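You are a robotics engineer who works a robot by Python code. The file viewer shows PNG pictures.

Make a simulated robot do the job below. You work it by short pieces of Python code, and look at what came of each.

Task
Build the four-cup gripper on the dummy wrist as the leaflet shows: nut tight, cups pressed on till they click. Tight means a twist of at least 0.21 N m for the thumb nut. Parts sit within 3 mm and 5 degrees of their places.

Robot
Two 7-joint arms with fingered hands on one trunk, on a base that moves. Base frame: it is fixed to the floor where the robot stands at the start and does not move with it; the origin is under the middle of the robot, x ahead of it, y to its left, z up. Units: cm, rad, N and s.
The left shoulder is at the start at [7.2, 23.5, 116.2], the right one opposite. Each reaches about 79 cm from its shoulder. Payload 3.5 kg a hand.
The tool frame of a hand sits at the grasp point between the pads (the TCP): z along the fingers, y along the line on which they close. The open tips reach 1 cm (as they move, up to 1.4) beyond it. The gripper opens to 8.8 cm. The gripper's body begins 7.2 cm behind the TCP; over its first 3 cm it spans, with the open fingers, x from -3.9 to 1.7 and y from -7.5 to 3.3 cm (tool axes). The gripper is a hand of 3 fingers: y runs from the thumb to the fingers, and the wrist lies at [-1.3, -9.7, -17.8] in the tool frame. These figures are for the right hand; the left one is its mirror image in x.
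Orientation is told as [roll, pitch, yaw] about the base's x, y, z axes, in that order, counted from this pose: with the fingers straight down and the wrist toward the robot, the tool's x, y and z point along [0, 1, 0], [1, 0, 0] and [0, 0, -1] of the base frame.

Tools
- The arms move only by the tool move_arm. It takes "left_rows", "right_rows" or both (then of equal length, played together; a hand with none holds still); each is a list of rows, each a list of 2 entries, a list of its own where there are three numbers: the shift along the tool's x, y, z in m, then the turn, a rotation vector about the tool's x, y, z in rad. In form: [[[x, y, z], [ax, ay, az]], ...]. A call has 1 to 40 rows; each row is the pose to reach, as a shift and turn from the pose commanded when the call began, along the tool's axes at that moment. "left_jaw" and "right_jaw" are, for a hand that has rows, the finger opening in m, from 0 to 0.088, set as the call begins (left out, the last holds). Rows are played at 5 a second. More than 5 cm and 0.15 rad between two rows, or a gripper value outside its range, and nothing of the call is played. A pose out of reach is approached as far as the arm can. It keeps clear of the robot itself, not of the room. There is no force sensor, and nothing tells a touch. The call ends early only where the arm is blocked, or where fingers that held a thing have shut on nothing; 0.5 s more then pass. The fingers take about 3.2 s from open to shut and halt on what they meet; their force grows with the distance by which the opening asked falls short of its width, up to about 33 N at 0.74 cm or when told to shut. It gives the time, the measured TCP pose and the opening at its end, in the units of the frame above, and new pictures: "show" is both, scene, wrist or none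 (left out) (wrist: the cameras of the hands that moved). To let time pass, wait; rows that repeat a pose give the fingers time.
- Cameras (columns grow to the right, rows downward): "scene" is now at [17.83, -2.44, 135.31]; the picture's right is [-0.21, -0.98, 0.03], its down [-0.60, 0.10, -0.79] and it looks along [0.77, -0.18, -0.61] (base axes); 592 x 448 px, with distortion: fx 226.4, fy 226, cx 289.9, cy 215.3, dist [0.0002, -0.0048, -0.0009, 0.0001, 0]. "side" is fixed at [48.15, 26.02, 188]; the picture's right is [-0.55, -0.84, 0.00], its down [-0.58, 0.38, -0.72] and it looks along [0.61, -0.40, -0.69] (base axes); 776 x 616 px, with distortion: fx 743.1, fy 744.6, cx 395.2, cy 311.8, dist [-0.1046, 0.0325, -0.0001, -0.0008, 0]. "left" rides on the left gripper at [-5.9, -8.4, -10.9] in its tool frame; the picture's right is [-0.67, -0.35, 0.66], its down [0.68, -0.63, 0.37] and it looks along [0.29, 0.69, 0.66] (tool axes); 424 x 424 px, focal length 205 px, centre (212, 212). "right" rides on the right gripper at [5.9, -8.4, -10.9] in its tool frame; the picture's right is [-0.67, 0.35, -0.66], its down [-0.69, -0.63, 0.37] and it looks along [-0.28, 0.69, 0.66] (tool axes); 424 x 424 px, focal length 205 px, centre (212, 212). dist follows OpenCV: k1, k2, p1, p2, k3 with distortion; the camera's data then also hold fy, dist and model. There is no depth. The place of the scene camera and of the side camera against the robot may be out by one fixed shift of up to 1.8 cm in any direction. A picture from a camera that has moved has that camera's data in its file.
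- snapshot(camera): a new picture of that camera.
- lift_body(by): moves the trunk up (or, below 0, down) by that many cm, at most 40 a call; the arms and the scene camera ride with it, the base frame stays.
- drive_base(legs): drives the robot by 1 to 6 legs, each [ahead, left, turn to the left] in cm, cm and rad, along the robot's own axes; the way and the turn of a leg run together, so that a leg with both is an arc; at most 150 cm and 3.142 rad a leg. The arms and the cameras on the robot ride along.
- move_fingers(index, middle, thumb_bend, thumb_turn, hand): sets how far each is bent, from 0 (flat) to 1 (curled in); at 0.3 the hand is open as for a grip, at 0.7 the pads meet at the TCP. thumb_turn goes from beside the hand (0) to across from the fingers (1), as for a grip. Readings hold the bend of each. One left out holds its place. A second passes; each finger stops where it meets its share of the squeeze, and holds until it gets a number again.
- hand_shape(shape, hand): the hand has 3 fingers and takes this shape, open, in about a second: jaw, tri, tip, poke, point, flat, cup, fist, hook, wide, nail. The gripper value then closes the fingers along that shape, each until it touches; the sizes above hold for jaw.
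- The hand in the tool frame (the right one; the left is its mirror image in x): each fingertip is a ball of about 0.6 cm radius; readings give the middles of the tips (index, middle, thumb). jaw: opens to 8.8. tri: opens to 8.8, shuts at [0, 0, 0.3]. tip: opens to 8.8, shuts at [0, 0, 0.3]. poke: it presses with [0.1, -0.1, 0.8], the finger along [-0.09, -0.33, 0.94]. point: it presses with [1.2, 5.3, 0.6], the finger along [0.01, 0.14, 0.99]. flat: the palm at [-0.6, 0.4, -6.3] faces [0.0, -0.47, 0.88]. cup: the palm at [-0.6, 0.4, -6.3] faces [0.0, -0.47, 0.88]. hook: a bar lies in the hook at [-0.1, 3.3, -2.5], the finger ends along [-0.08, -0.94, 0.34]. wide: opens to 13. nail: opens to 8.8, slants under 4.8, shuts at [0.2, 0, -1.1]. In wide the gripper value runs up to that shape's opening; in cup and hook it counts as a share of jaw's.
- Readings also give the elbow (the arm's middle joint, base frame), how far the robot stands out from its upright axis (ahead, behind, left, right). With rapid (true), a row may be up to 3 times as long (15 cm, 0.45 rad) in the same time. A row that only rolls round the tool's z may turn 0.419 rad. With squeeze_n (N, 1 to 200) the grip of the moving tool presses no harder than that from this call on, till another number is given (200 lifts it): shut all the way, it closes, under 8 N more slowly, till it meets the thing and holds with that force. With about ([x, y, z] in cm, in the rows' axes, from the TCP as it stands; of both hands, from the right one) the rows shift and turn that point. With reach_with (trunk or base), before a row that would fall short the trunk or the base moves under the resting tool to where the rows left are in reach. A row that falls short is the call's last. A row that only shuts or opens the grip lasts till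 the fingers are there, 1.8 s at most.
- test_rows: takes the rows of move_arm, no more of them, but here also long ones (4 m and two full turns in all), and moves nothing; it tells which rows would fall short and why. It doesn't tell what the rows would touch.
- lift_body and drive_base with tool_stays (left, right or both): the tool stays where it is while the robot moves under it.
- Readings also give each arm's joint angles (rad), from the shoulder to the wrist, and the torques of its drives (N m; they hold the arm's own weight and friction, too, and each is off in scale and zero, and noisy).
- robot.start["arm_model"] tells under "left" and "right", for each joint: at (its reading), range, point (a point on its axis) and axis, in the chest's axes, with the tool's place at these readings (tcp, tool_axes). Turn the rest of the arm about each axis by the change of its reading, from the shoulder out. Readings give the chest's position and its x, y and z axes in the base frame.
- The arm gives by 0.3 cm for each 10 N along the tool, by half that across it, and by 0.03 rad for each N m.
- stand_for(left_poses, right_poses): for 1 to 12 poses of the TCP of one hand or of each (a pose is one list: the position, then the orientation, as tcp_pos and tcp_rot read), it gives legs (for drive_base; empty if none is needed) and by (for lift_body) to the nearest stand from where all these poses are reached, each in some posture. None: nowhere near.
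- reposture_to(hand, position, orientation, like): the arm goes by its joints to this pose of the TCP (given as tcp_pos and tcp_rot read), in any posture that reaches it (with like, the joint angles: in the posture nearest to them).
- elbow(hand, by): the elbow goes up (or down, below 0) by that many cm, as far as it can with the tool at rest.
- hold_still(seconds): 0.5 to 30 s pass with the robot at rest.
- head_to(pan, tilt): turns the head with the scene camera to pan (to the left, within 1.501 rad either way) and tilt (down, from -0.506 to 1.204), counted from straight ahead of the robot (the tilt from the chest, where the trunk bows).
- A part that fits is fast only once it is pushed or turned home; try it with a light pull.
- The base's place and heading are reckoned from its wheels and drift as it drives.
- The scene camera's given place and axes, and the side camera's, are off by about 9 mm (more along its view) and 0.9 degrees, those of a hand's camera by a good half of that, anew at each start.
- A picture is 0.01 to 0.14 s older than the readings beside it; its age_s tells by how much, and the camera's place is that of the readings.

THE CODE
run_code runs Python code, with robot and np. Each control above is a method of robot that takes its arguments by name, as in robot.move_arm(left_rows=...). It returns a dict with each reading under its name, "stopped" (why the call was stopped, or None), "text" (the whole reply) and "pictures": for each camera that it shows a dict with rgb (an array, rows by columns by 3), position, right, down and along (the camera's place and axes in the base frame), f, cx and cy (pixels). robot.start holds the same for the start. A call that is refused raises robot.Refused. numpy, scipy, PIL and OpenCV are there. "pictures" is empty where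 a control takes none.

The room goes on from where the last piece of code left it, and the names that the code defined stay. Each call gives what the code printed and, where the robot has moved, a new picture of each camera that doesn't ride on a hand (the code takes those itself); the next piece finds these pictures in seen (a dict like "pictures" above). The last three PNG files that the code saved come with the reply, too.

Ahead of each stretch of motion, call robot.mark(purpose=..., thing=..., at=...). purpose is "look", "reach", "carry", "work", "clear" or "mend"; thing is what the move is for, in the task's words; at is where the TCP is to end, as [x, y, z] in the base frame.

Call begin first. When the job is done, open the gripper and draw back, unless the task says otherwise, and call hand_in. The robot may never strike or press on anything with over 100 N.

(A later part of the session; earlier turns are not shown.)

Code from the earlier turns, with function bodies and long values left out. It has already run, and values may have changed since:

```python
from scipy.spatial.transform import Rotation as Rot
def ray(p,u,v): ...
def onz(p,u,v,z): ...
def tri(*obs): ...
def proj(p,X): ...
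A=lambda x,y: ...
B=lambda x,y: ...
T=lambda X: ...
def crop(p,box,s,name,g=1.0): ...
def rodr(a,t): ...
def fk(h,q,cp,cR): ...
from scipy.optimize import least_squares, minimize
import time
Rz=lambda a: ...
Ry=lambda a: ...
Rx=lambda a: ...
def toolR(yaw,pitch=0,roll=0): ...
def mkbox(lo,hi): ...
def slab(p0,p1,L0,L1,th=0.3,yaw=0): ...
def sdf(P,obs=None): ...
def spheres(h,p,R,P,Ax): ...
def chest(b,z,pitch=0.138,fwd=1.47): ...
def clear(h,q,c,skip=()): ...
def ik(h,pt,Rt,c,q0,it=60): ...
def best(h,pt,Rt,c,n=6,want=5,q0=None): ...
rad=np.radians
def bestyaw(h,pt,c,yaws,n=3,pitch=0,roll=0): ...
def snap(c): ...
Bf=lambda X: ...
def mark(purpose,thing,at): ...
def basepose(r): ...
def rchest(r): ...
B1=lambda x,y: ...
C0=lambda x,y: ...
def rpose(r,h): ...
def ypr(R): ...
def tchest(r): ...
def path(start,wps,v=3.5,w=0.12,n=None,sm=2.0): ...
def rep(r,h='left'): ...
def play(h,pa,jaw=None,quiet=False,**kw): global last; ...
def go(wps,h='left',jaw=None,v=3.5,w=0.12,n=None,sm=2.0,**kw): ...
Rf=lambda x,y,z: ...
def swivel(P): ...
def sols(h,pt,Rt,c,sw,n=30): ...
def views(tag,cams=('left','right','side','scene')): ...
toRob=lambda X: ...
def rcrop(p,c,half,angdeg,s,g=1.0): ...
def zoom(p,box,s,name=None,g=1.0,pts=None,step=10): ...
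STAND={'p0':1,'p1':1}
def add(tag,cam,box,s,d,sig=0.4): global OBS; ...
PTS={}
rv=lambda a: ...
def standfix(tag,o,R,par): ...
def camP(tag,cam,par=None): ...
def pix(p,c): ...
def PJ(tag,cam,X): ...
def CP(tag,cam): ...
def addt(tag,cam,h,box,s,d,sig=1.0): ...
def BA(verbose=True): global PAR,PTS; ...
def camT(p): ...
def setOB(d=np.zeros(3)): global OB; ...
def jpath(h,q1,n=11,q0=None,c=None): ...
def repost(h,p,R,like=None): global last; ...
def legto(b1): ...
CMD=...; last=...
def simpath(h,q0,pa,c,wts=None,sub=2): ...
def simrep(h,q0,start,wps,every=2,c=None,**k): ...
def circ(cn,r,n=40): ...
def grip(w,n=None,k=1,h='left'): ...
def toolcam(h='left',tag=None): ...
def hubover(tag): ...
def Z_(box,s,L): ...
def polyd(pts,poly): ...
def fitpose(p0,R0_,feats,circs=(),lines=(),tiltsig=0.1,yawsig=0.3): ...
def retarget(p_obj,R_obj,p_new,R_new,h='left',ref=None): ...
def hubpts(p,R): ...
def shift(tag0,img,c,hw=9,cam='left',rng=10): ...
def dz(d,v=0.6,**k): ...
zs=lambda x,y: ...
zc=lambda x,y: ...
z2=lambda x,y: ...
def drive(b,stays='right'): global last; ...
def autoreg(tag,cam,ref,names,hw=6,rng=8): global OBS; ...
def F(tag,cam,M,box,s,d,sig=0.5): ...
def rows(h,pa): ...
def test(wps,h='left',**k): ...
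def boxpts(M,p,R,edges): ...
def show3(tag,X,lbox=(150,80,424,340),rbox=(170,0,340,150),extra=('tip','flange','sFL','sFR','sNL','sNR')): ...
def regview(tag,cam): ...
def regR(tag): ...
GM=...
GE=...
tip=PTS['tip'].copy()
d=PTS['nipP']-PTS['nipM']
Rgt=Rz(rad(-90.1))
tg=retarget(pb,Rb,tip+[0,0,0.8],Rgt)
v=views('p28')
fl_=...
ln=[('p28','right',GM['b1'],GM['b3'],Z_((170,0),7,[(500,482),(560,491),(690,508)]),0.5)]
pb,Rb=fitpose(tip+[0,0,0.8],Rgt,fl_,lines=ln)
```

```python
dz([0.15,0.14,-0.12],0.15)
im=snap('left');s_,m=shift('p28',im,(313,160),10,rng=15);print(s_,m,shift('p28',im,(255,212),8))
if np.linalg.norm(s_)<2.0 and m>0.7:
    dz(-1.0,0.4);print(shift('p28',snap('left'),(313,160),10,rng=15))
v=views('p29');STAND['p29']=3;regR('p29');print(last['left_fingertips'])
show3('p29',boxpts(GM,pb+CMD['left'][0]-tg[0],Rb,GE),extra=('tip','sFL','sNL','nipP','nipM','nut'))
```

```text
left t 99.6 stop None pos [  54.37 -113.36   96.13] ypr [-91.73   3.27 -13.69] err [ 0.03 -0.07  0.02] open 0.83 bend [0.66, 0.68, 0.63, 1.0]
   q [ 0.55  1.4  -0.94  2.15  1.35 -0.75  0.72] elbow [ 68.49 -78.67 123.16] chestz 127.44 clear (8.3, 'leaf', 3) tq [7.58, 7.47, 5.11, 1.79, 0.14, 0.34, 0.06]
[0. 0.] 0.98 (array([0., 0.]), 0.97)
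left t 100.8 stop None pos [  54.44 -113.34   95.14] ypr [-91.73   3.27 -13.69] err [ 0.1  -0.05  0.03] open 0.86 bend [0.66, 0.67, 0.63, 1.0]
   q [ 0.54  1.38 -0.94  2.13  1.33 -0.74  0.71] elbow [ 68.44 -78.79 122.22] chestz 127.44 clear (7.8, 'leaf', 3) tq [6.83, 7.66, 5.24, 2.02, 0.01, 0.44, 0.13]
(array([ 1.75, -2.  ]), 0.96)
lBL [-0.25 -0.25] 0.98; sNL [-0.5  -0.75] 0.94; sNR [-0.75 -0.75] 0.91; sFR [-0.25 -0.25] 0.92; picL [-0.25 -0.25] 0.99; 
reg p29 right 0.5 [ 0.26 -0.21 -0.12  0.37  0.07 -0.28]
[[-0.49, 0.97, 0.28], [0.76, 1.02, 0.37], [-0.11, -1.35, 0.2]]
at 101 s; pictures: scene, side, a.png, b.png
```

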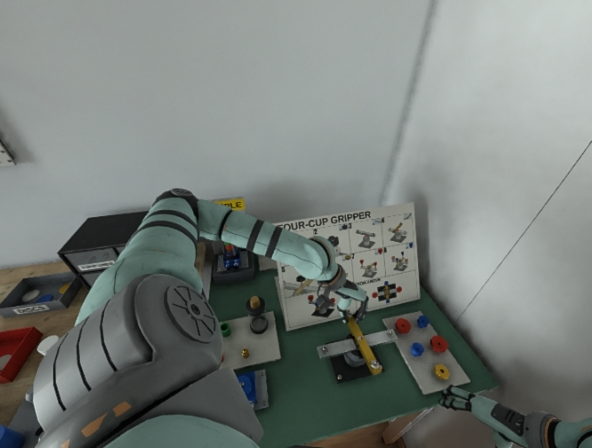

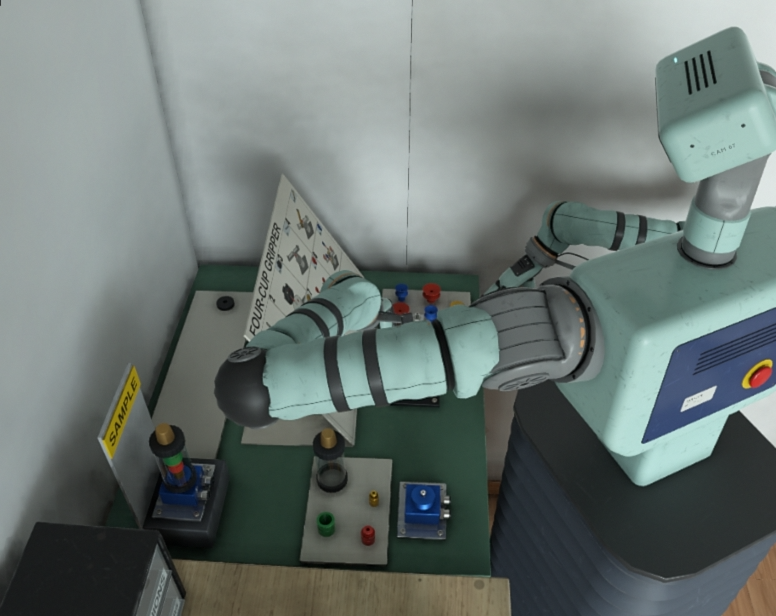

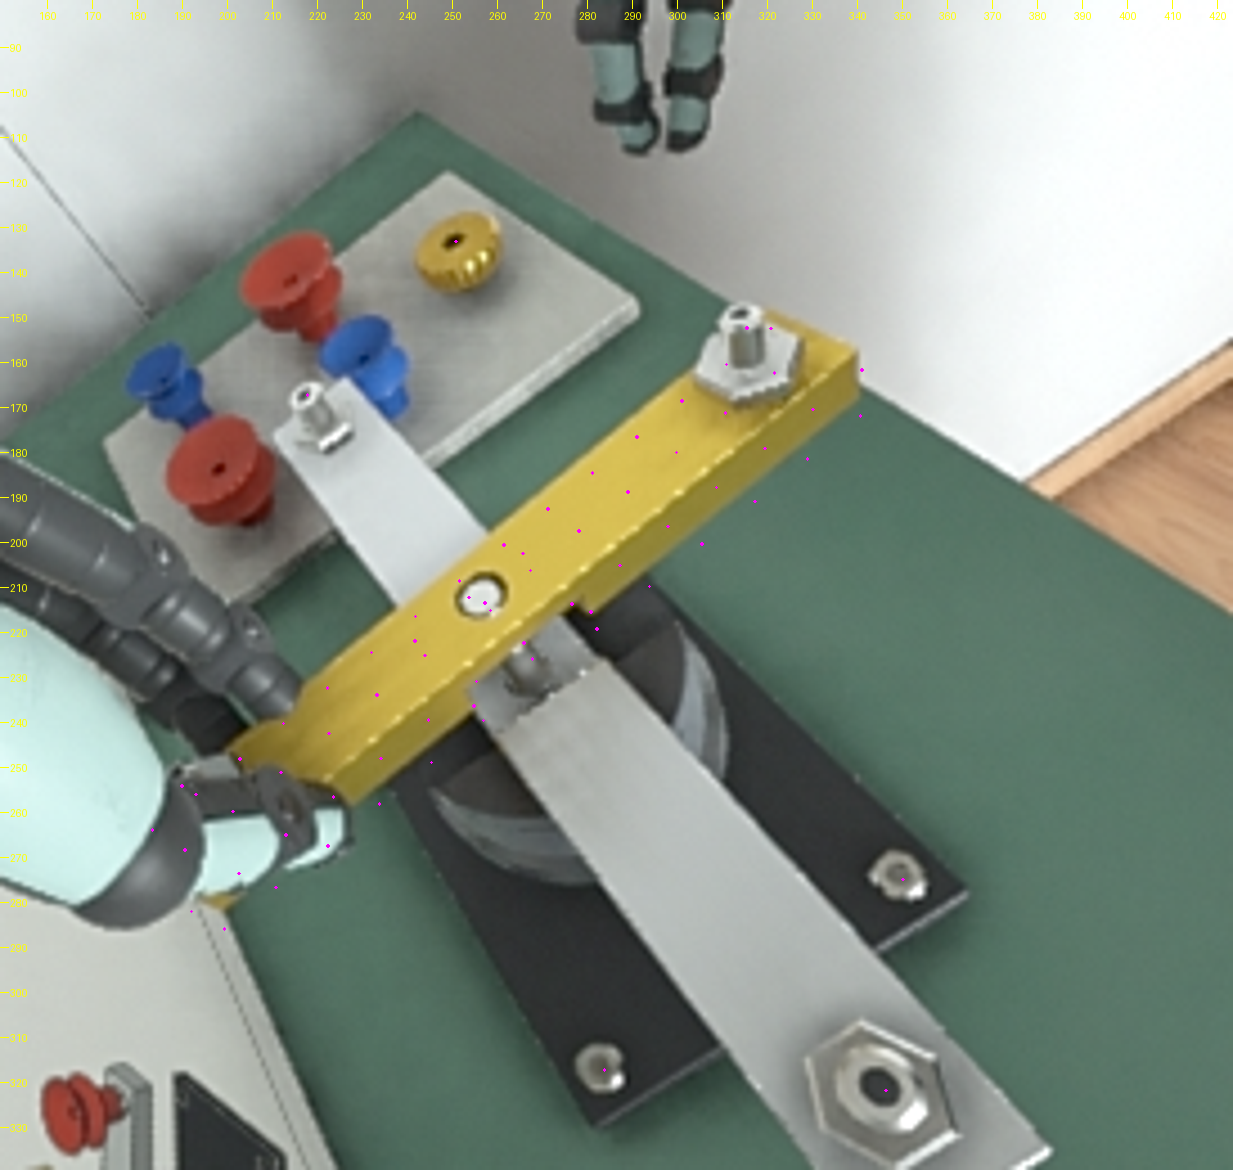

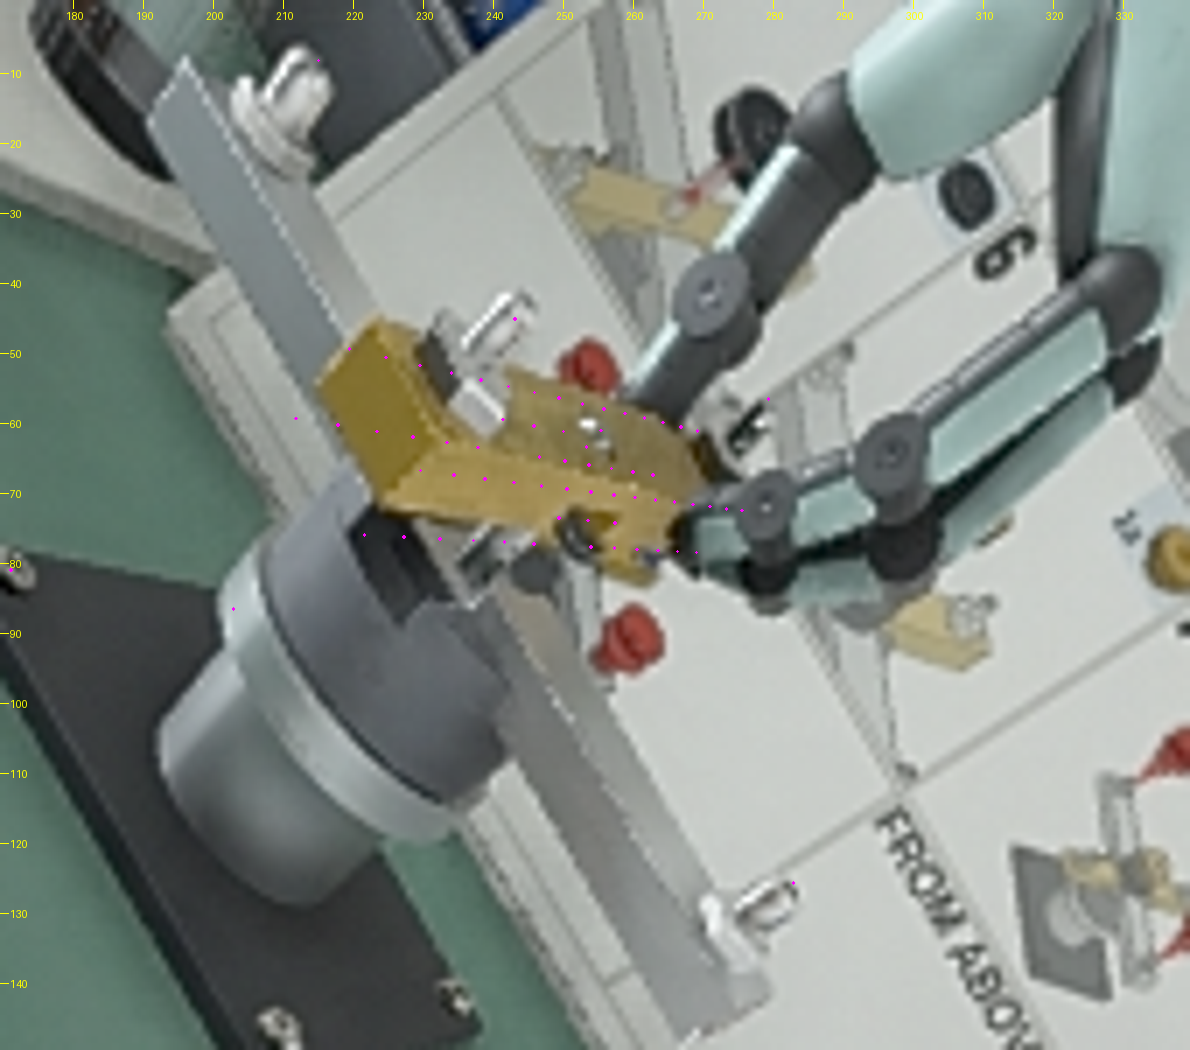

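```python
add('p29','left',(150,80),4.5,dict(sNL=(899,876),sFL=(600,1068),nut=(453,241),redA=(290,280),redB=(218,468),blueA=(364,358),nipP=(879,1087),nipM=(305,394)));regview('p29','left')
fl_=[F('p29','left',GM,(150,80),4.5,dict(hole=(482,595),nipR=(740,313),e1=(770,308),e2=(858,351),b2=(859,396),u2=(580,598),w2=(588,615),u4=(467,691),w4=(476,707))),
 F('p29','right',GM,(170,0),7,dict(b2=(315,387),e2=(380,316),b1=(381,503),e1=(447,436),nipR=(526,298)),0.6)]
pb,Rb=fitpose(tip,Rgt,fl_)
tg=retarget(pb,Rb,[pb[0],pb[1],93.65],Rgt);print(tg[0],ypr(tg[1]))
go([tg],v=0.5,w=0.03)
v=views('p30');STAND['p30']=3;regR('p30');print(shift('p29',v['left'],(315,158),10,rng=15))
show3('p30',boxpts(GM,[tip[0],tip[1],93.65],Rgt,GE),extra=('tip','sFL','sNL','nipP','nipM','nut'))
```

```text
reg p29 left 0.9 [ 0.6   0.3  -0.33 -0.15  0.41  0.07]
fit [  49.77 -113.62   95.05] xyz deg [ -1.11   0.62 -87.08] axis [ 1.99 -0.99 99.98] sd [0.01 0.05 0.08] [0.8  0.71 0.43] rms 0.98 max 2.6
[  54.35 -113.53   93.8 ] [-94.62   2.74 -12.56]
left t 102.3 stop None pos [  54.27 -113.43   93.78] ypr [-94.42   2.52 -12.66] err [-0.08  0.11 -0.02] open 0.86 bend [0.66, 0.67, 0.63, 1.0]
   q [ 0.53  1.35 -0.96  2.1   1.32 -0.72  0.63] elbow [ 67.96 -79.64 121.46] chestz 127.44 clear (7.2, 'leaf', 3) tq [7.43, 7.46, 4.76, 2.48, 0.29, 0.51, 0.13]
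lBL [-0.25 -0.25] 0.98; sNL [-0.75 -0.75] 0.92; sNR [-0.75 -0.5 ] 0.9; sFR [-0.25 -0.25] 0.9; picL [-0.25 -0.25] 0.99; 
reg p30 right 0.5 [ 0.32 -0.3   0.03  0.29  0.05 -0.17]
(array([-0.75, -2.5 ]), 0.93)
at 102 s; pictures: scene, side, a.png, b.png
```

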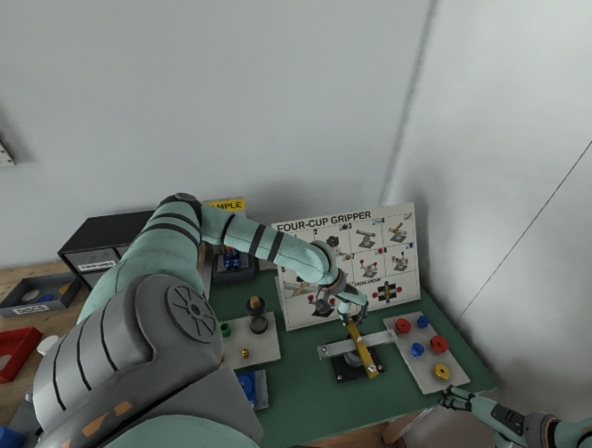

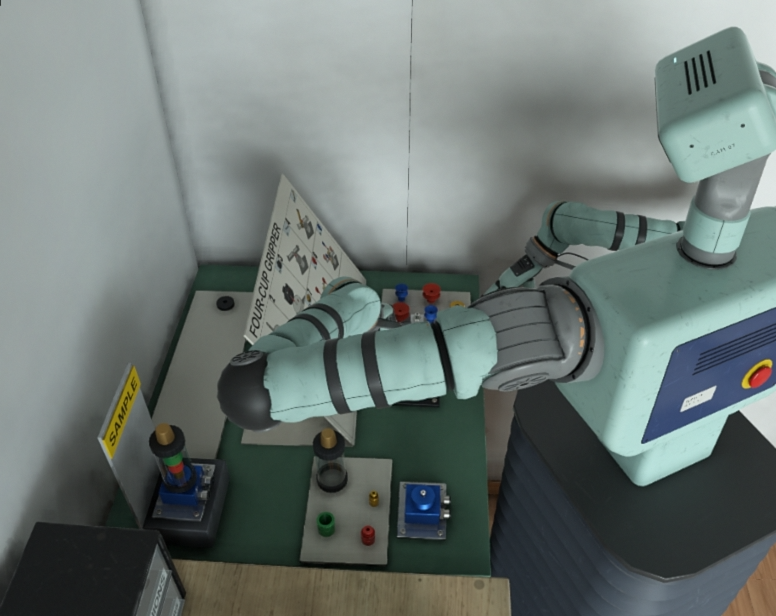

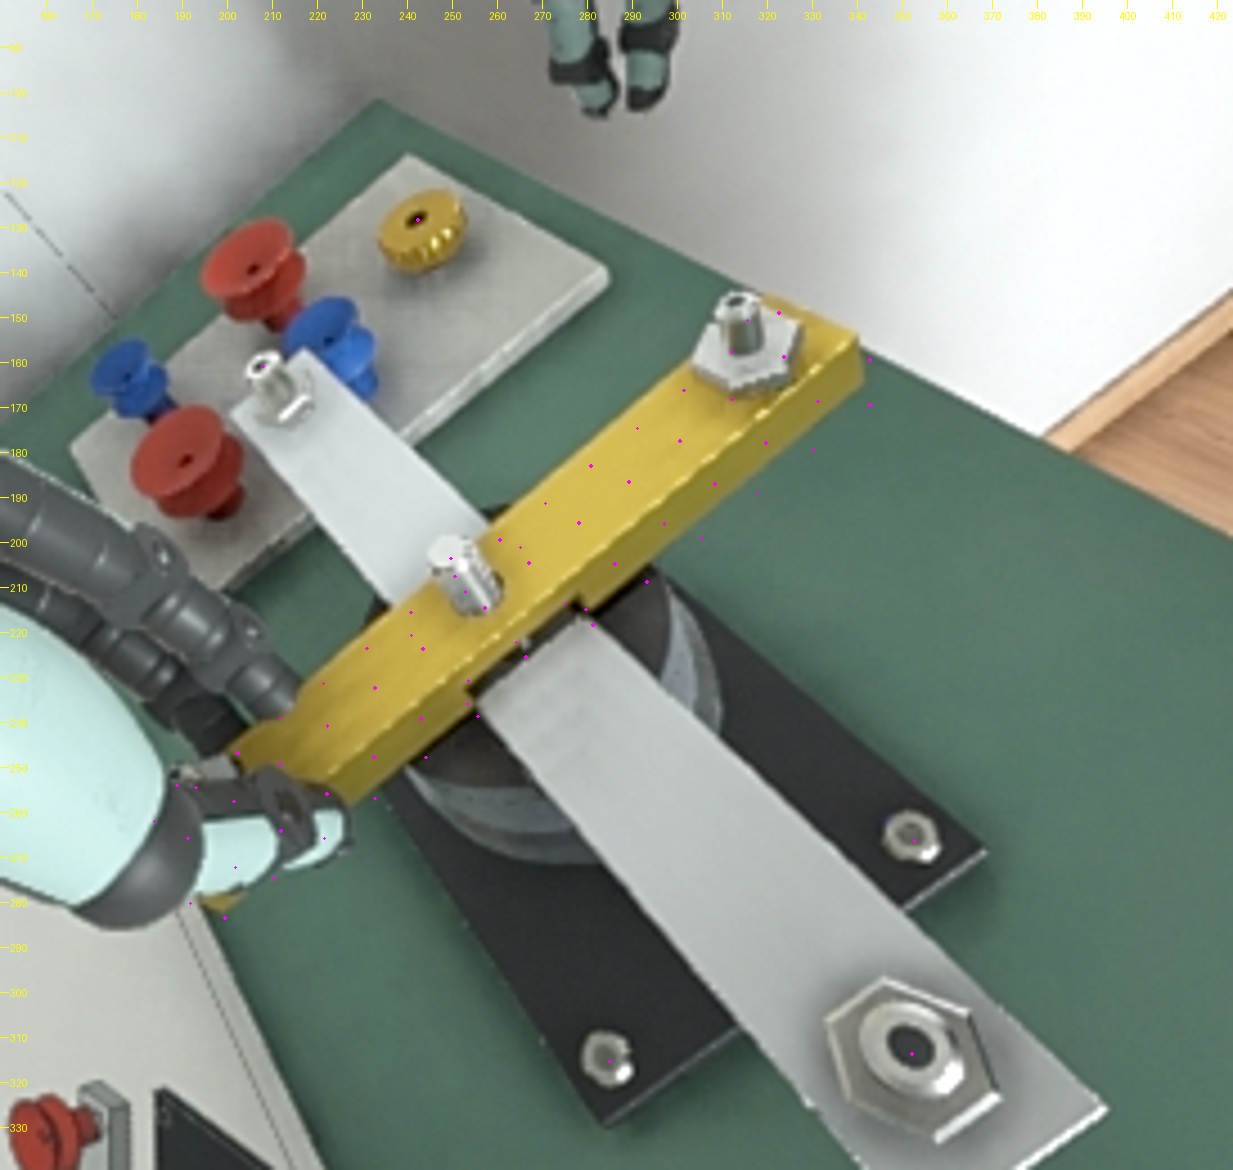

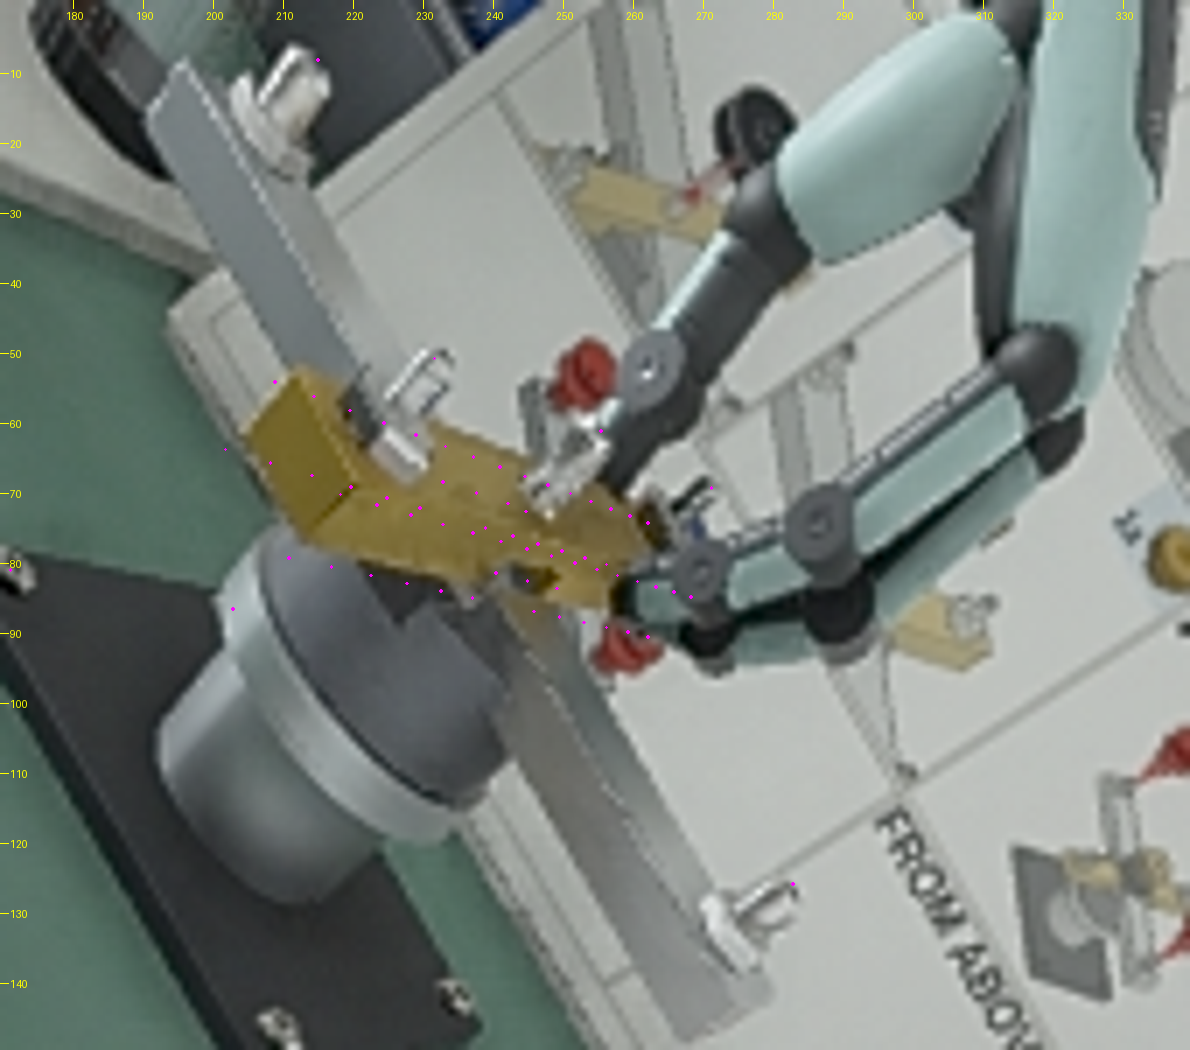

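```python
add('p30','left',(150,80),4.5,dict(sNL=(912,837),sFL=(608,1058),nut=(416,219),redA=(254,268),redB=(186,460),blueA=(329,339)));regview('p30','left')
fl_=[F('p30','left',GM,(150,80),4.5,dict(nipR=(736,301),e1=(766,293),e2=(859,337),b2=(864,382),u2=(578,596),w2=(586,611),u4=(465,689),w4=(475,705))),
 F('p30','right',GM,(170,0),7,dict(b2=(241,437),e2=(303,366),b1=(302,542),e1=(364,476),nipR=(442,355)),0.6)]
pb,Rb=fitpose([tip[0],tip[1],93.7],Rgt,fl_)
e=np.degrees(Rot.from_matrix(Rb).as_euler('xyz'))
tg=retarget(pb,Rb,[pb[0],pb[1],92.92],Rgt);print(tg[0]-CMD['left'][0],ypr(tg[1]))
if abs(e[2]+90.1)<2.5:
    go([(tg[0]+[0,0,0.6],tg[1]),tg],v=0.3,w=0.02,sm=0)
    v=views('p31');STAND['p31']=3;regR('p31');print(shift('p30',v['left'],(315,156),10,rng=15))
    show3('p31',boxpts(GM,[tip[0],tip[1],92.9],Rgt,GE),extra=('tip','sFL','sNL','nipP','nipM','nut'))
```

```text
reg p30 left 0.7 [ 0.19  0.58 -0.5  -0.15  0.09  0.06]
fit [  49.78 -113.55   93.71] xyz deg [ -2.35  -0.1  -90.25] axis [ 4.11  0.16 99.92] sd [0.01 0.05 0.08] [0.81 0.7  0.43] rms 1.08 max 3.3
[-0.01  0.01 -0.6 ] [-94.35   3.02 -10.22]
left t 103.7 stop None pos [  54.39 -113.49   93.22] ypr [-94.31   2.86 -10.26] err [0.04 0.03 0.03] open 0.86 bend [0.66, 0.67, 0.63, 1.0]
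   q [ 0.53  1.33 -0.96  2.11  1.24 -0.76  0.69] elbow [ 68.1  -79.38 120.81] chestz 127.44 clear (7.3, 'leaf', 3) tq [6.92, 7.39, 4.33, 2.62, 0.25, 0.23, 0.09]
lBL [-0.25 -0.25] 0.97; sNL [-0.75 -0.75] 0.9; sNR [-0.75 -0.75] 0.93; sFR [-0.25 -0.25] 0.93; picL [-0.5  -0.25] 0.99; 
reg p31 right 0.5 [ 0.34 -0.15 -0.19  0.35  0.23 -0.27]
(array([-1. , -2.5]), 0.95)
at 104 s; pictures: scene, side, a.png, b.png
```

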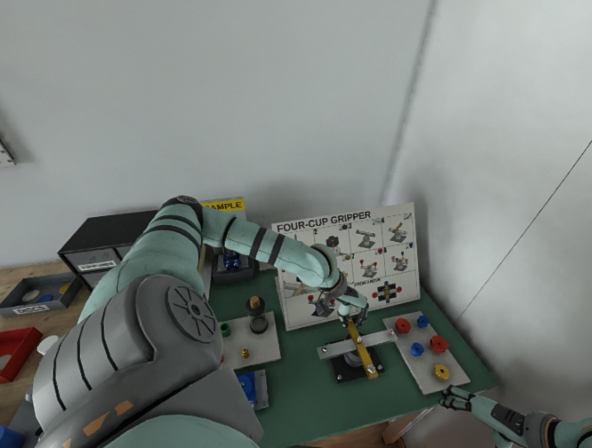

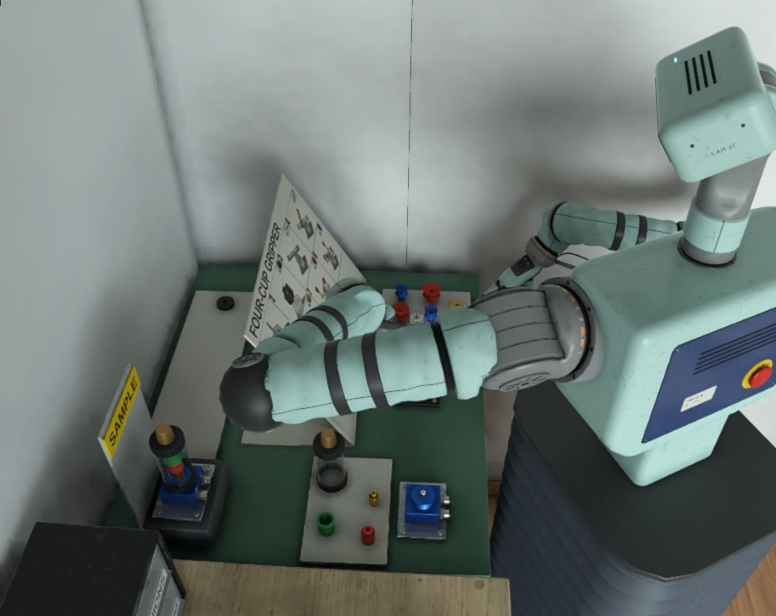

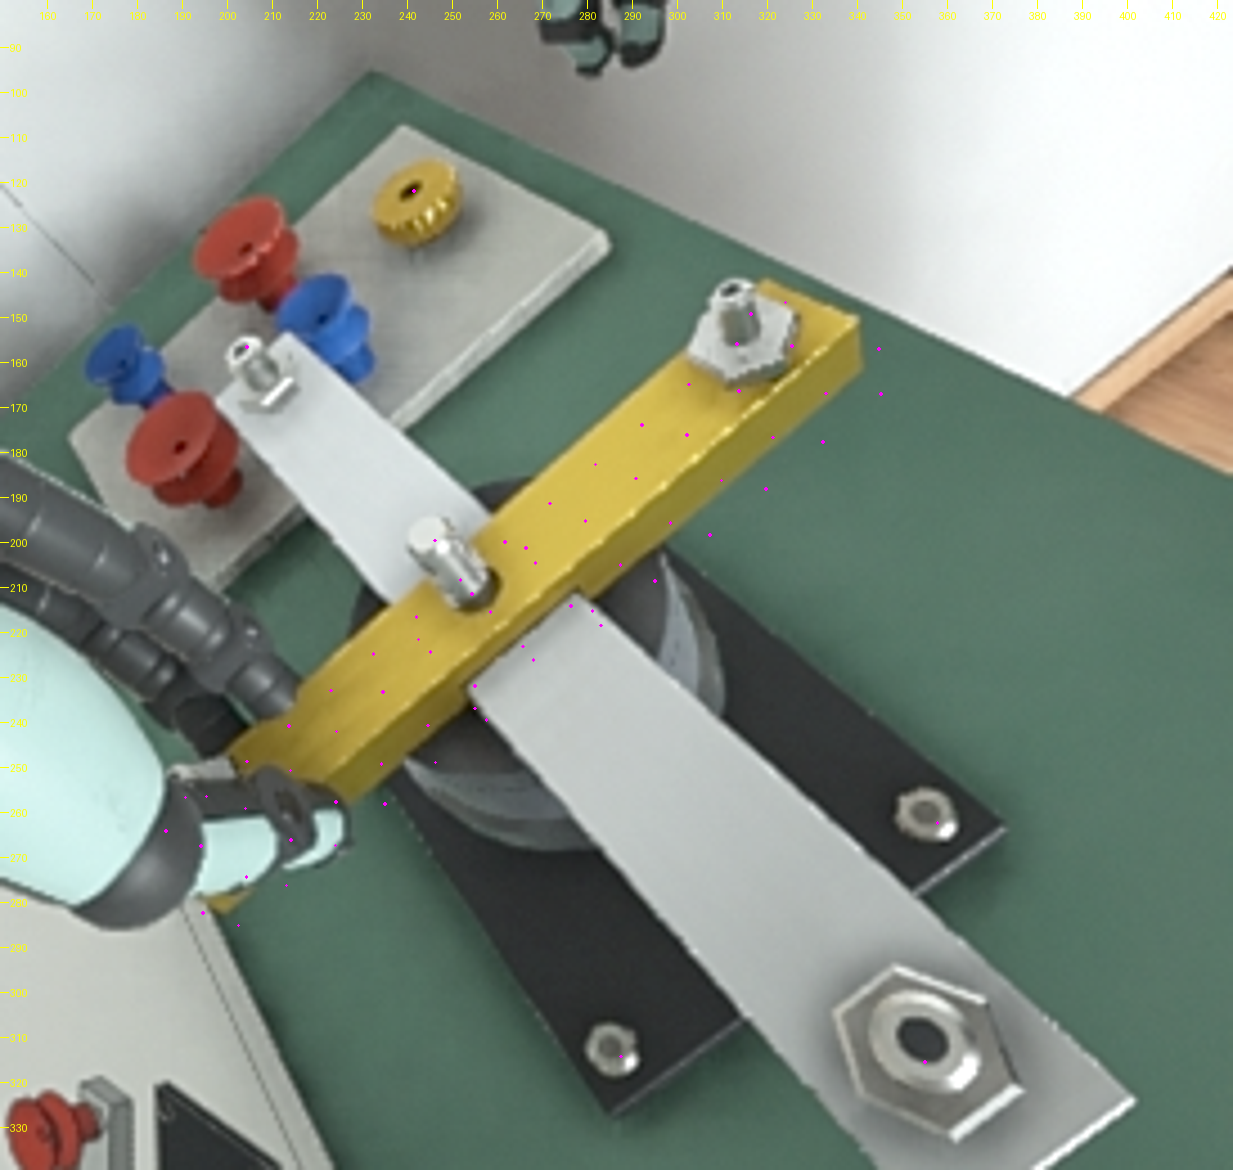

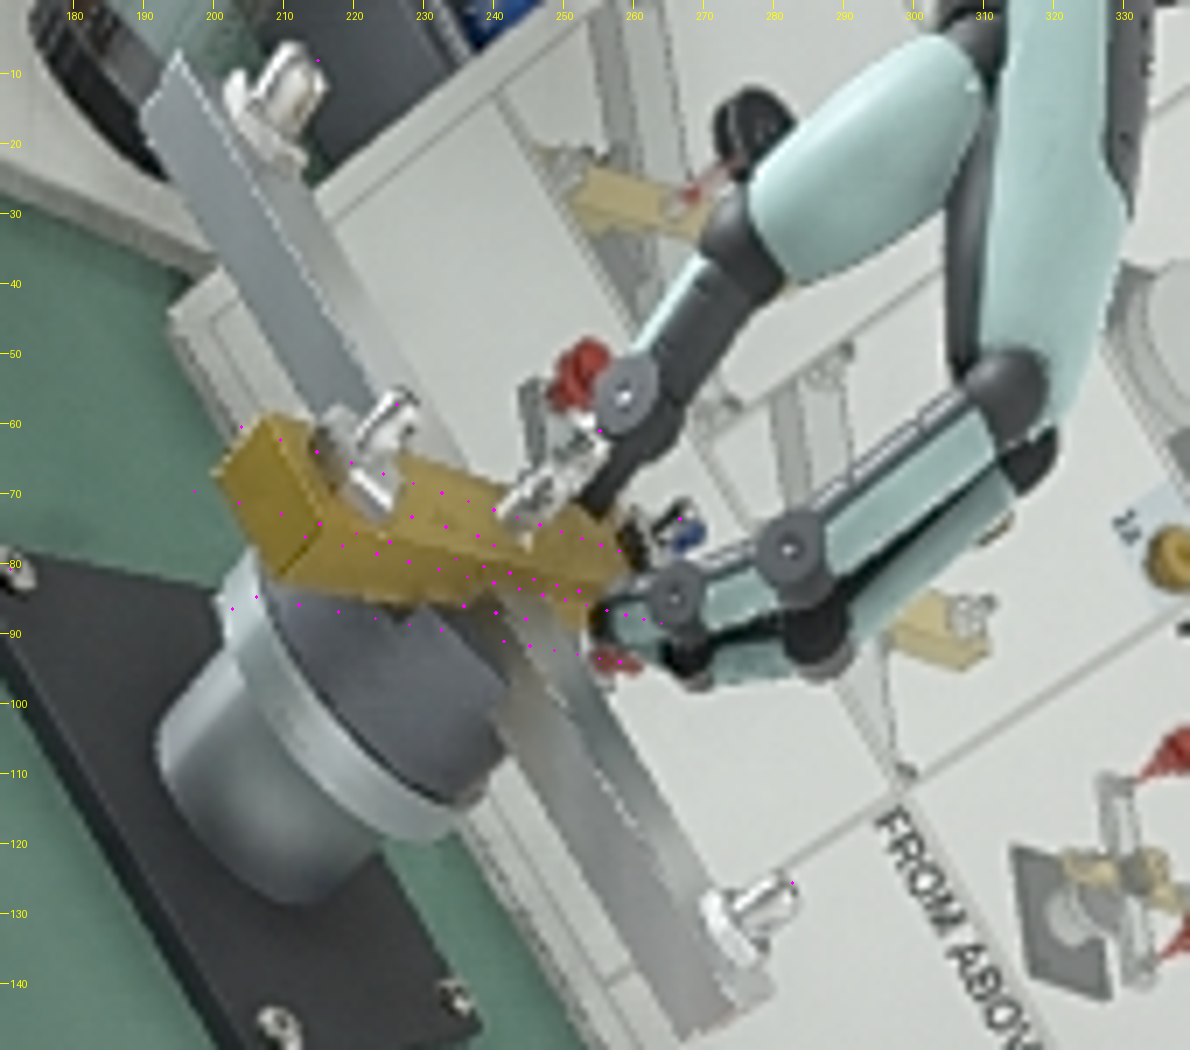

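```python
dz(-0.2,0.2)
p0=CMD['left'][0]
mark('clear','gold bar',p0+[0,0,6])
grip(3.4,None,1)
go([(p0+[0.5,0,6],None)],v=2.0)
v=views('p32');STAND['p32']=3;regR('p32')
show3('p32',boxpts(GM,[tip[0],tip[1],92.9],Rgt,GE),extra=('tip','sFL','sNL','nipP','nipM','nut'),lbox=(150,110,424,380))
```

```text
left t 104.6 stop None pos [  54.39 -113.53   93.07] ypr [-94.31   2.81 -10.26] err [ 0.05 -0.01  0.08] open 0.86 bend [0.66, 0.67, 0.63, 1.0]
   q [ 0.52  1.33 -0.96  2.11  1.23 -0.76  0.69] elbow [ 68.21 -79.2  120.88] chestz 127.44 clear (7.2, 'leaf', 3) tq [6.59, 8.09, 4.74, 2.76, 0.19, 0.38, 0.1]
left t 106.0 stop None pos [  54.42 -113.57   93.12] ypr [-94.25   2.81 -10.37] err [ 0.08 -0.05  0.13] open 3.38 bend [0.55, 0.55, 0.55, 1.0]
   q [ 0.52  1.33 -0.96  2.1   1.23 -0.76  0.69] elbow [ 68.21 -79.2  120.88] chestz 127.44 clear (7.2, 'leaf', 3) tq [7.03, 7.69, 4.86, 2.27, -0.01, 0.3, 0.08]
tips [[-0.58, 2.29, 0.32], [0.85, 2.29, 0.36], [-0.03, -2.41, 0.32]]
left t 107.6 stop None pos [  54.92 -113.4    99.09] ypr [-94.31   2.81 -10.37] err [0.08 0.12 0.1 ] open 3.47 bend [0.55, 0.55, 0.54, 1.0]
   q [ 0.62  1.45 -0.92  2.2   1.41 -0.81  0.7 ] elbow [ 68.58 -79.12 125.18] chestz 127.44 clear (9.8, 'leaf', 3) tq [7.35, 7.33, 4.95, 1.32, 0.06, 0.34, 0.07]
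lBL [-0.25 -0.25] 0.98; sNL [-0.5  -0.75] 0.94; sNR [-0.75 -0.75] 0.87; sFR [-0.25 -0.25] 0.92; picL [-0.25 -0.25] 0.99; 
reg p32 right 0.2 [ 0.15 -0.24 -0.08  0.31  0.13 -0.18]
at 108 s; pictures: scene, side, a.png, b.png
```

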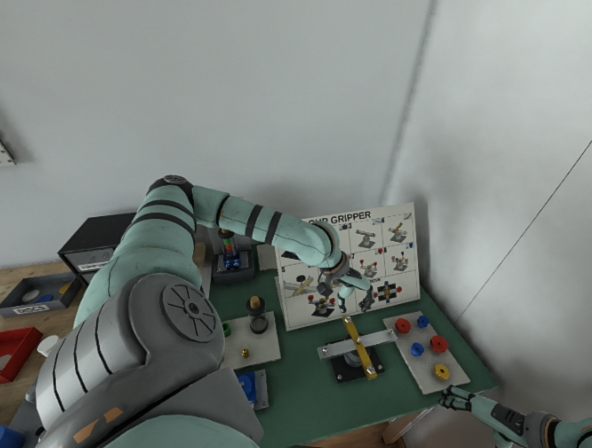

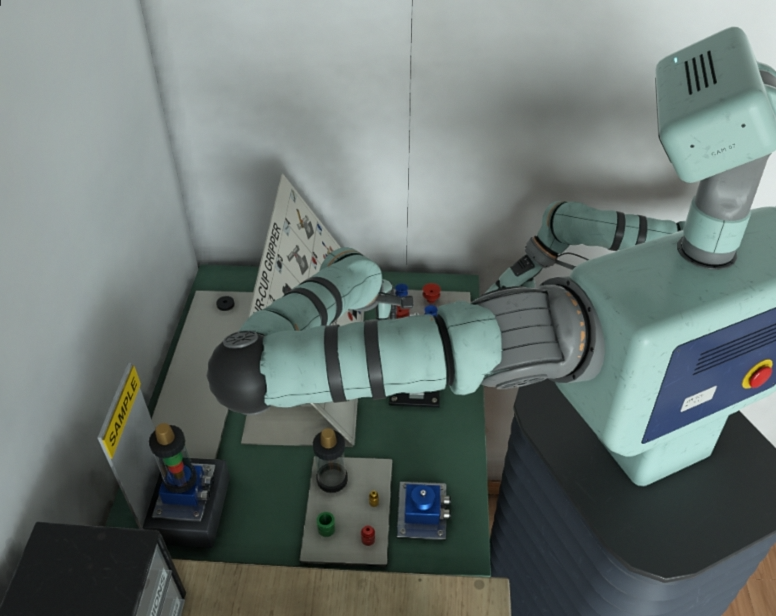

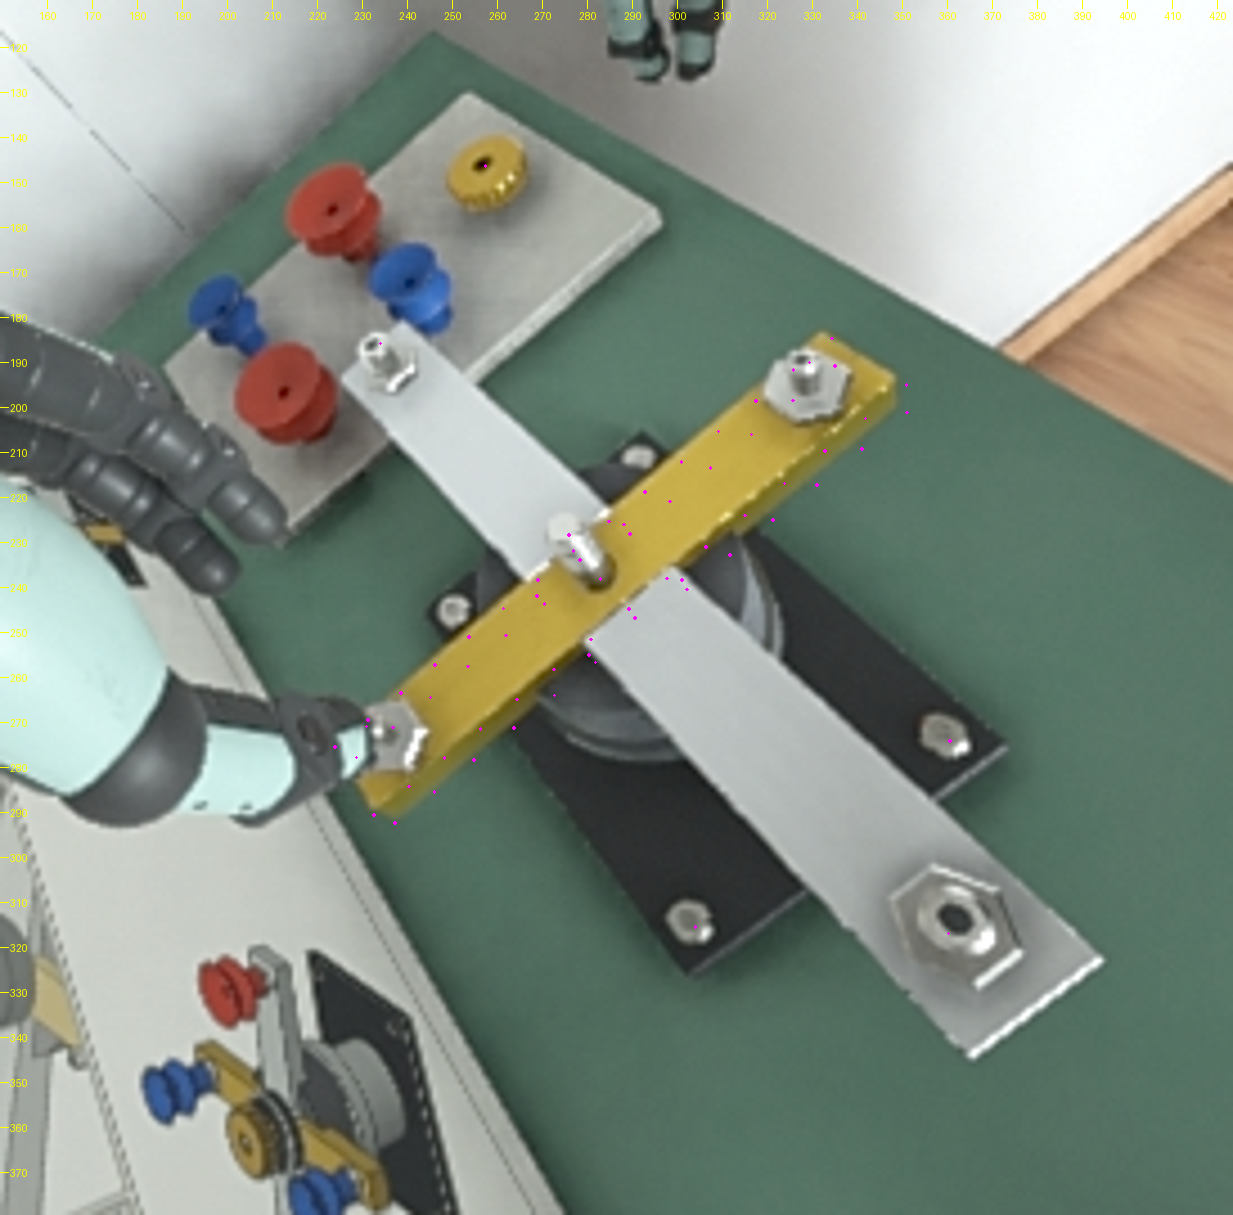

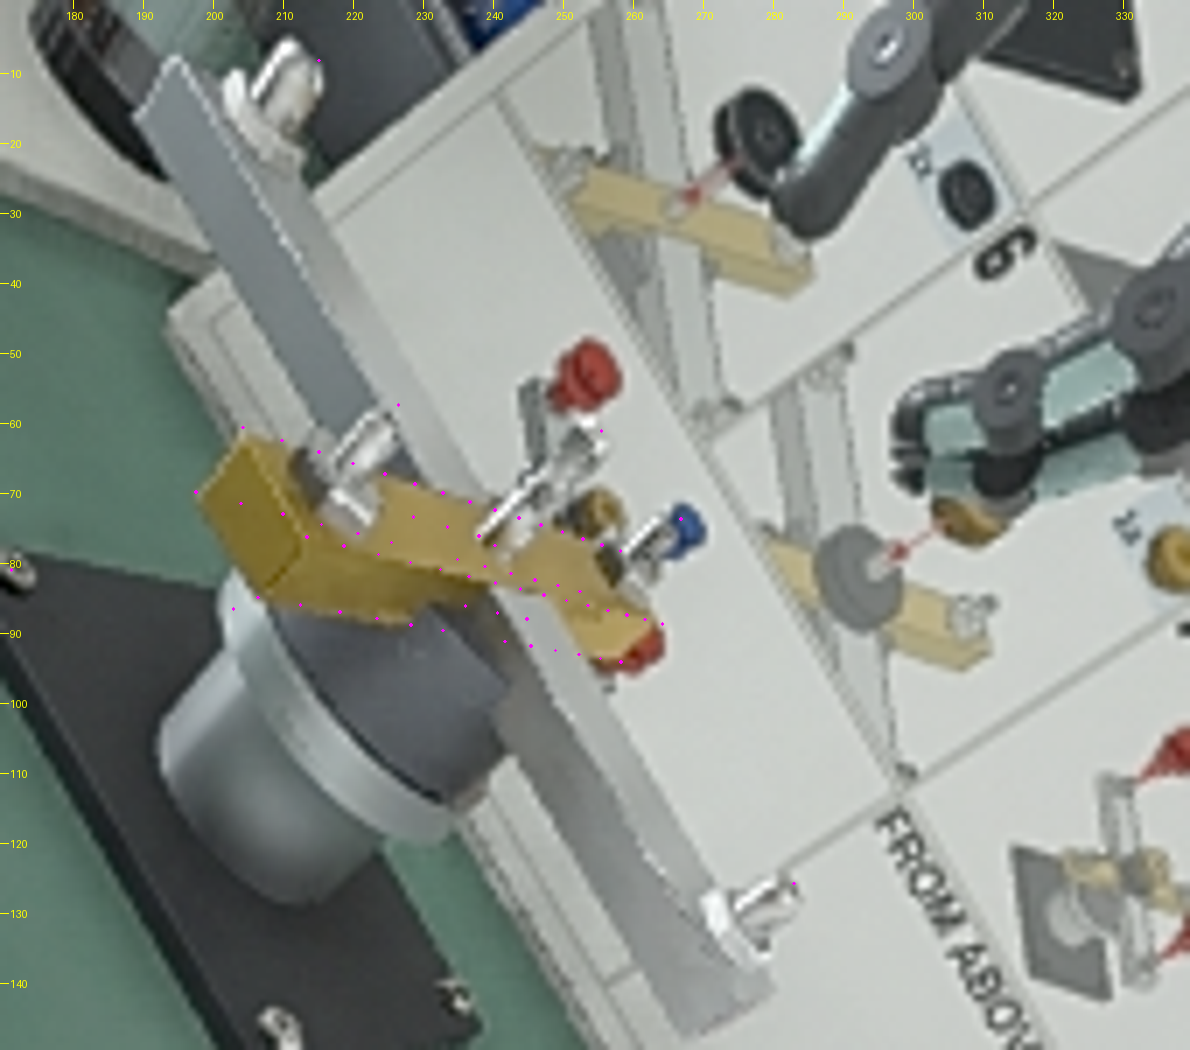

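```python
bA=(18.3,-102.5,rad(-78));cA=chest(bA,127.3,0.034,-1.65)
print(PTS['washer'],PTS['mFR']);wsh=PTS['washer'].copy()
Rw=toolR(rad(-85));pw=np.array([wsh[0],wsh[1],86.8]);pwt=np.array([87.5,-130.5,117])
for sw in [0,-15,-30]:
    for q in sols('left',pw,Rw,cA,sw,20):
        if q[5]>0: print(sw,q,clear('left',q,cA,('table',)))
qw=[q for q in sols('left',pw,Rw,cA,-12,30) if q[5]>0][0]
qwt,st=simrep('left',qw,(pw,Rw),[(pwt,Rw)],3,c=cA)
c=tchest(last)
wup=[((64,-109,115),toolR(rad(-90),0,rad(-5)))]
qu,st=simrep('left',last['left_joint angles'],CMD['left'],wup,0)
jpath('left',qwt,q0=qu)
```

```text
[  88.46 -131.14   86.73] [  95.55 -135.15   85.85]
-15 [ 1.05  1.27 -2.29  0.84  0.55  0.66  1.17] (2.9, 'leaf', 12)
-30 [ 0.9   1.32 -1.92  0.84  0.17  0.59  1.37] (2.9, 'leaf', 12)
0 [  88.42 -131.11   88.09] -85 [ 1.13  1.29 -2.37  0.89  0.6   0.66  1.14] [  70.79 -111.06  125.72] (3.8, 'leaf', 13)
3 [  88.14 -130.92   97.08] -85 [ 1.54  1.48 -2.61  1.15  0.39  0.6   1.31] [  71.09 -108.62  133.93] (3.9, 'leaf', 0)
6 [  87.83 -130.72  106.72] -85 [ 2.1   1.55 -3.02  1.26  0.11  0.65  1.56] [  69.71 -106.01  140.59] (4.6, 'back', 18)
9 [  87.54 -130.53  115.71] -85 [ 2.52  1.47 -3.37  1.27 -0.01  0.8   1.68] [  67.39 -104.84  145.71] (4.8, 'back', 18)
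10 [  87.5 -130.5  117. ] -85 [ 2.56  1.45 -3.4   1.27 -0.02  0.82  1.68] [  67.01 -104.77  146.34] (4.9, 'back', 18)
min clear (3.0, 'leaf', 0) limit margins [ 0.41  1.02 -0.84  0.86  2.27  2.04  1.32] max step [0.19 0.07 0.15 0.09 0.1  0.05 0.09] end [ 2.56  1.45 -3.4   1.27 -0.02  0.82  1.68]
min clear (9.6, 'leaf', 3) limit margins [1.78 0.58 1.65 0.28 0.7  2.05 2.33] max step [0.02 0.09 0.03 0.02 0.13 0.02 0.1 ] end [ 0.72  1.98 -0.77  2.17  2.17 -0.78  0.19]
0.0 [  64. -109.  115.] [-90.  -0.  -5.] elb [ 64.53 -71.39 139.  ] (10.8, 'leaf', 7)
0.1 [  68.78 -111.37  113.87] [-78.78  -5.86  -6.34] elb [ 65.41 -72.08 137.65] (6.1, 'leaf', 7)
0.2 [  72.86 -113.29  112.65] [-70.44 -11.05  -8.11] elb [ 66.21 -73.21 136.68] (3.1, 'leaf', 7)
0.3 [  76.15 -114.82  111.56] [-65.12 -15.57  -9.66] elb [ 66.87 -74.64 136.21] (1.5, 'leaf', 9)
0.4 [  78.66 -115.93  110.75] [-62.88 -19.29 -10.57] elb [ 67.33 -76.22 136.27] (1.2, 'leaf', 9)
0.5 [  80.56 -116.44  110.31] [-63.51 -21.79 -10.54] elb [ 67.54 -77.81 136.9 ] (2.5, 'leaf', 9)
0.6 [  82.11 -116.09  110.29] [-66.34 -22.44  -9.49] elb [ 67.48 -79.24 138.07] (4.1, 'leaf', 8)
0.7 [  83.67 -114.59  110.74] [-70.12 -20.61  -7.64] elb [ 67.09 -80.36 139.72] (5.0, 'leaf', 0)
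0.8 [  85.54 -111.61  111.84] [-73.16 -15.98  -5.4 ] elb [ 66.38 -81.05 141.75] (7.2, 'leaf', 0)
0.9 [  87.83 -106.91  113.86] [-73.66  -8.82  -2.97] elb [ 65.32 -81.2  144.05] (6.1, 'back', 3)
1.0 [  90.31 -100.38  117.12] [-70.12  -0.06  -0.04] elb [ 63.9  -80.74 146.46] (4.0, 'back', 3)
at 108 s; pictures: none, as the robot has not moved
```

```python
for sw in [-50,-65,-80]:
    for q in sols('left',pwt,Rw,cA,sw,25):
        if q[5]>0:
            print(sw,q,min(clear('left',qu+(q-qu)*t,c) for t in np.linspace(0,1,21)));simrep('left',q,(pwt,Rw),[(pw+[0.3,0,12],Rw),(pw,Rw)],0,c=cA)
```

```text
-50 [-0.59  2.1   0.14  1.2  -0.69  0.93  2.11] (4.0, 'back', 3)
min clear (-1.5, 'leaf', 11) limit margins [-1.17 -0.21  1.64  0.18  2.22  1.92  0.92] max step [0.22 0.12 0.11 0.21 0.16 0.1  0.12] end [-2.32  2.77  0.9   0.22  0.4   0.94  1.37]
-80 [ 0.16  1.79 -0.18  1.26 -1.37  1.17  2.32] (4.0, 'back', 3)
min clear (-2.5, 'leaf', 20) limit margins [1.29 0.79 2.18 0.8  1.34 1.71 0.67] max step [0.03 0.08 0.03 0.08 0.03 0.05 0.07] end [ 0.29  1.14 -0.38  0.83 -1.51  0.86  2.01]
at 108 s; pictures: none, as the robot has not moved
```

```python
def ikfix(h,pt,Rt,c,q0,j,val):
    def f(q):
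        p,R,P,Ax=fk(h,q,*c);return np.r_[(pt-p),Rot.from_matrix(Rt@R.T).as_rotvec()*20,(q[j]-val)*10]
    o=least_squares(f,q0);return o.x,o.cost
for q1_ in [0.9,1.1,1.3,1.5]:
    q,e=ikfix('left',pwt,Rw,cA,np.array([q1_,2.0,-1.4,1.3,-0.9,1,2.1]),0,q1_)
    print(q,round(e,4),round(swivel(fk('left',q,*cA)[2])),min(clear('left',qu+(q-qu)*t,c) for t in np.linspace(0,1,21)));simrep('left',q,(pwt,Rw),[(pw+[0.3,0,12],Rw),(pw,Rw)],0,c=cA)
```

```text
[ 0.9   1.89 -1.07  1.31 -1.16  1.05  2.28] 0.0 -70 (4.0, 'back', 3)
min clear (1.2, 'leaf', 21) limit margins [1.67 0.68 1.4  0.81 1.73 1.85 0.73] max step [0.05 0.08 0.03 0.08 0.06 0.08 0.07] end [ 0.52  1.31 -1.09  0.84 -0.74  0.63  1.83]
[ 1.1   1.9  -1.28  1.31 -1.15  1.04  2.27] 0.0 -70 (4.0, 'back', 3)
min clear (1.8, 'leaf', 21) limit margins [1.75 0.68 1.18 0.81 1.74 1.86 0.73] max step [0.06 0.08 0.03 0.09 0.08 0.09 0.07] end [ 0.6   1.33 -1.26  0.85 -0.55  0.6   1.75]
[ 1.3   1.9  -1.49  1.32 -1.15  1.04  2.27] 0.0 -70 (4.0, 'back', 3)
min clear (2.2, 'leaf', 11) limit margins [1.69 0.67 0.97 0.81 1.75 1.87 0.74] max step [0.08 0.08 0.04 0.09 0.11 0.09 0.08] end [ 0.67  1.34 -1.42  0.85 -0.37  0.59  1.67]
[ 1.5   1.9  -1.69  1.31 -1.15  1.03  2.27] 0.0 -70 (4.0, 'back', 3)
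min clear (2.5, 'leaf', 11) limit margins [1.49 0.67 0.76 0.81 1.75 1.88 0.74] max step [0.1  0.08 0.05 0.08 0.13 0.1  0.1 ] end [ 0.74  1.34 -1.57  0.85 -0.21  0.58  1.58]
at 108 s; pictures: none, as the robot has not moved
```

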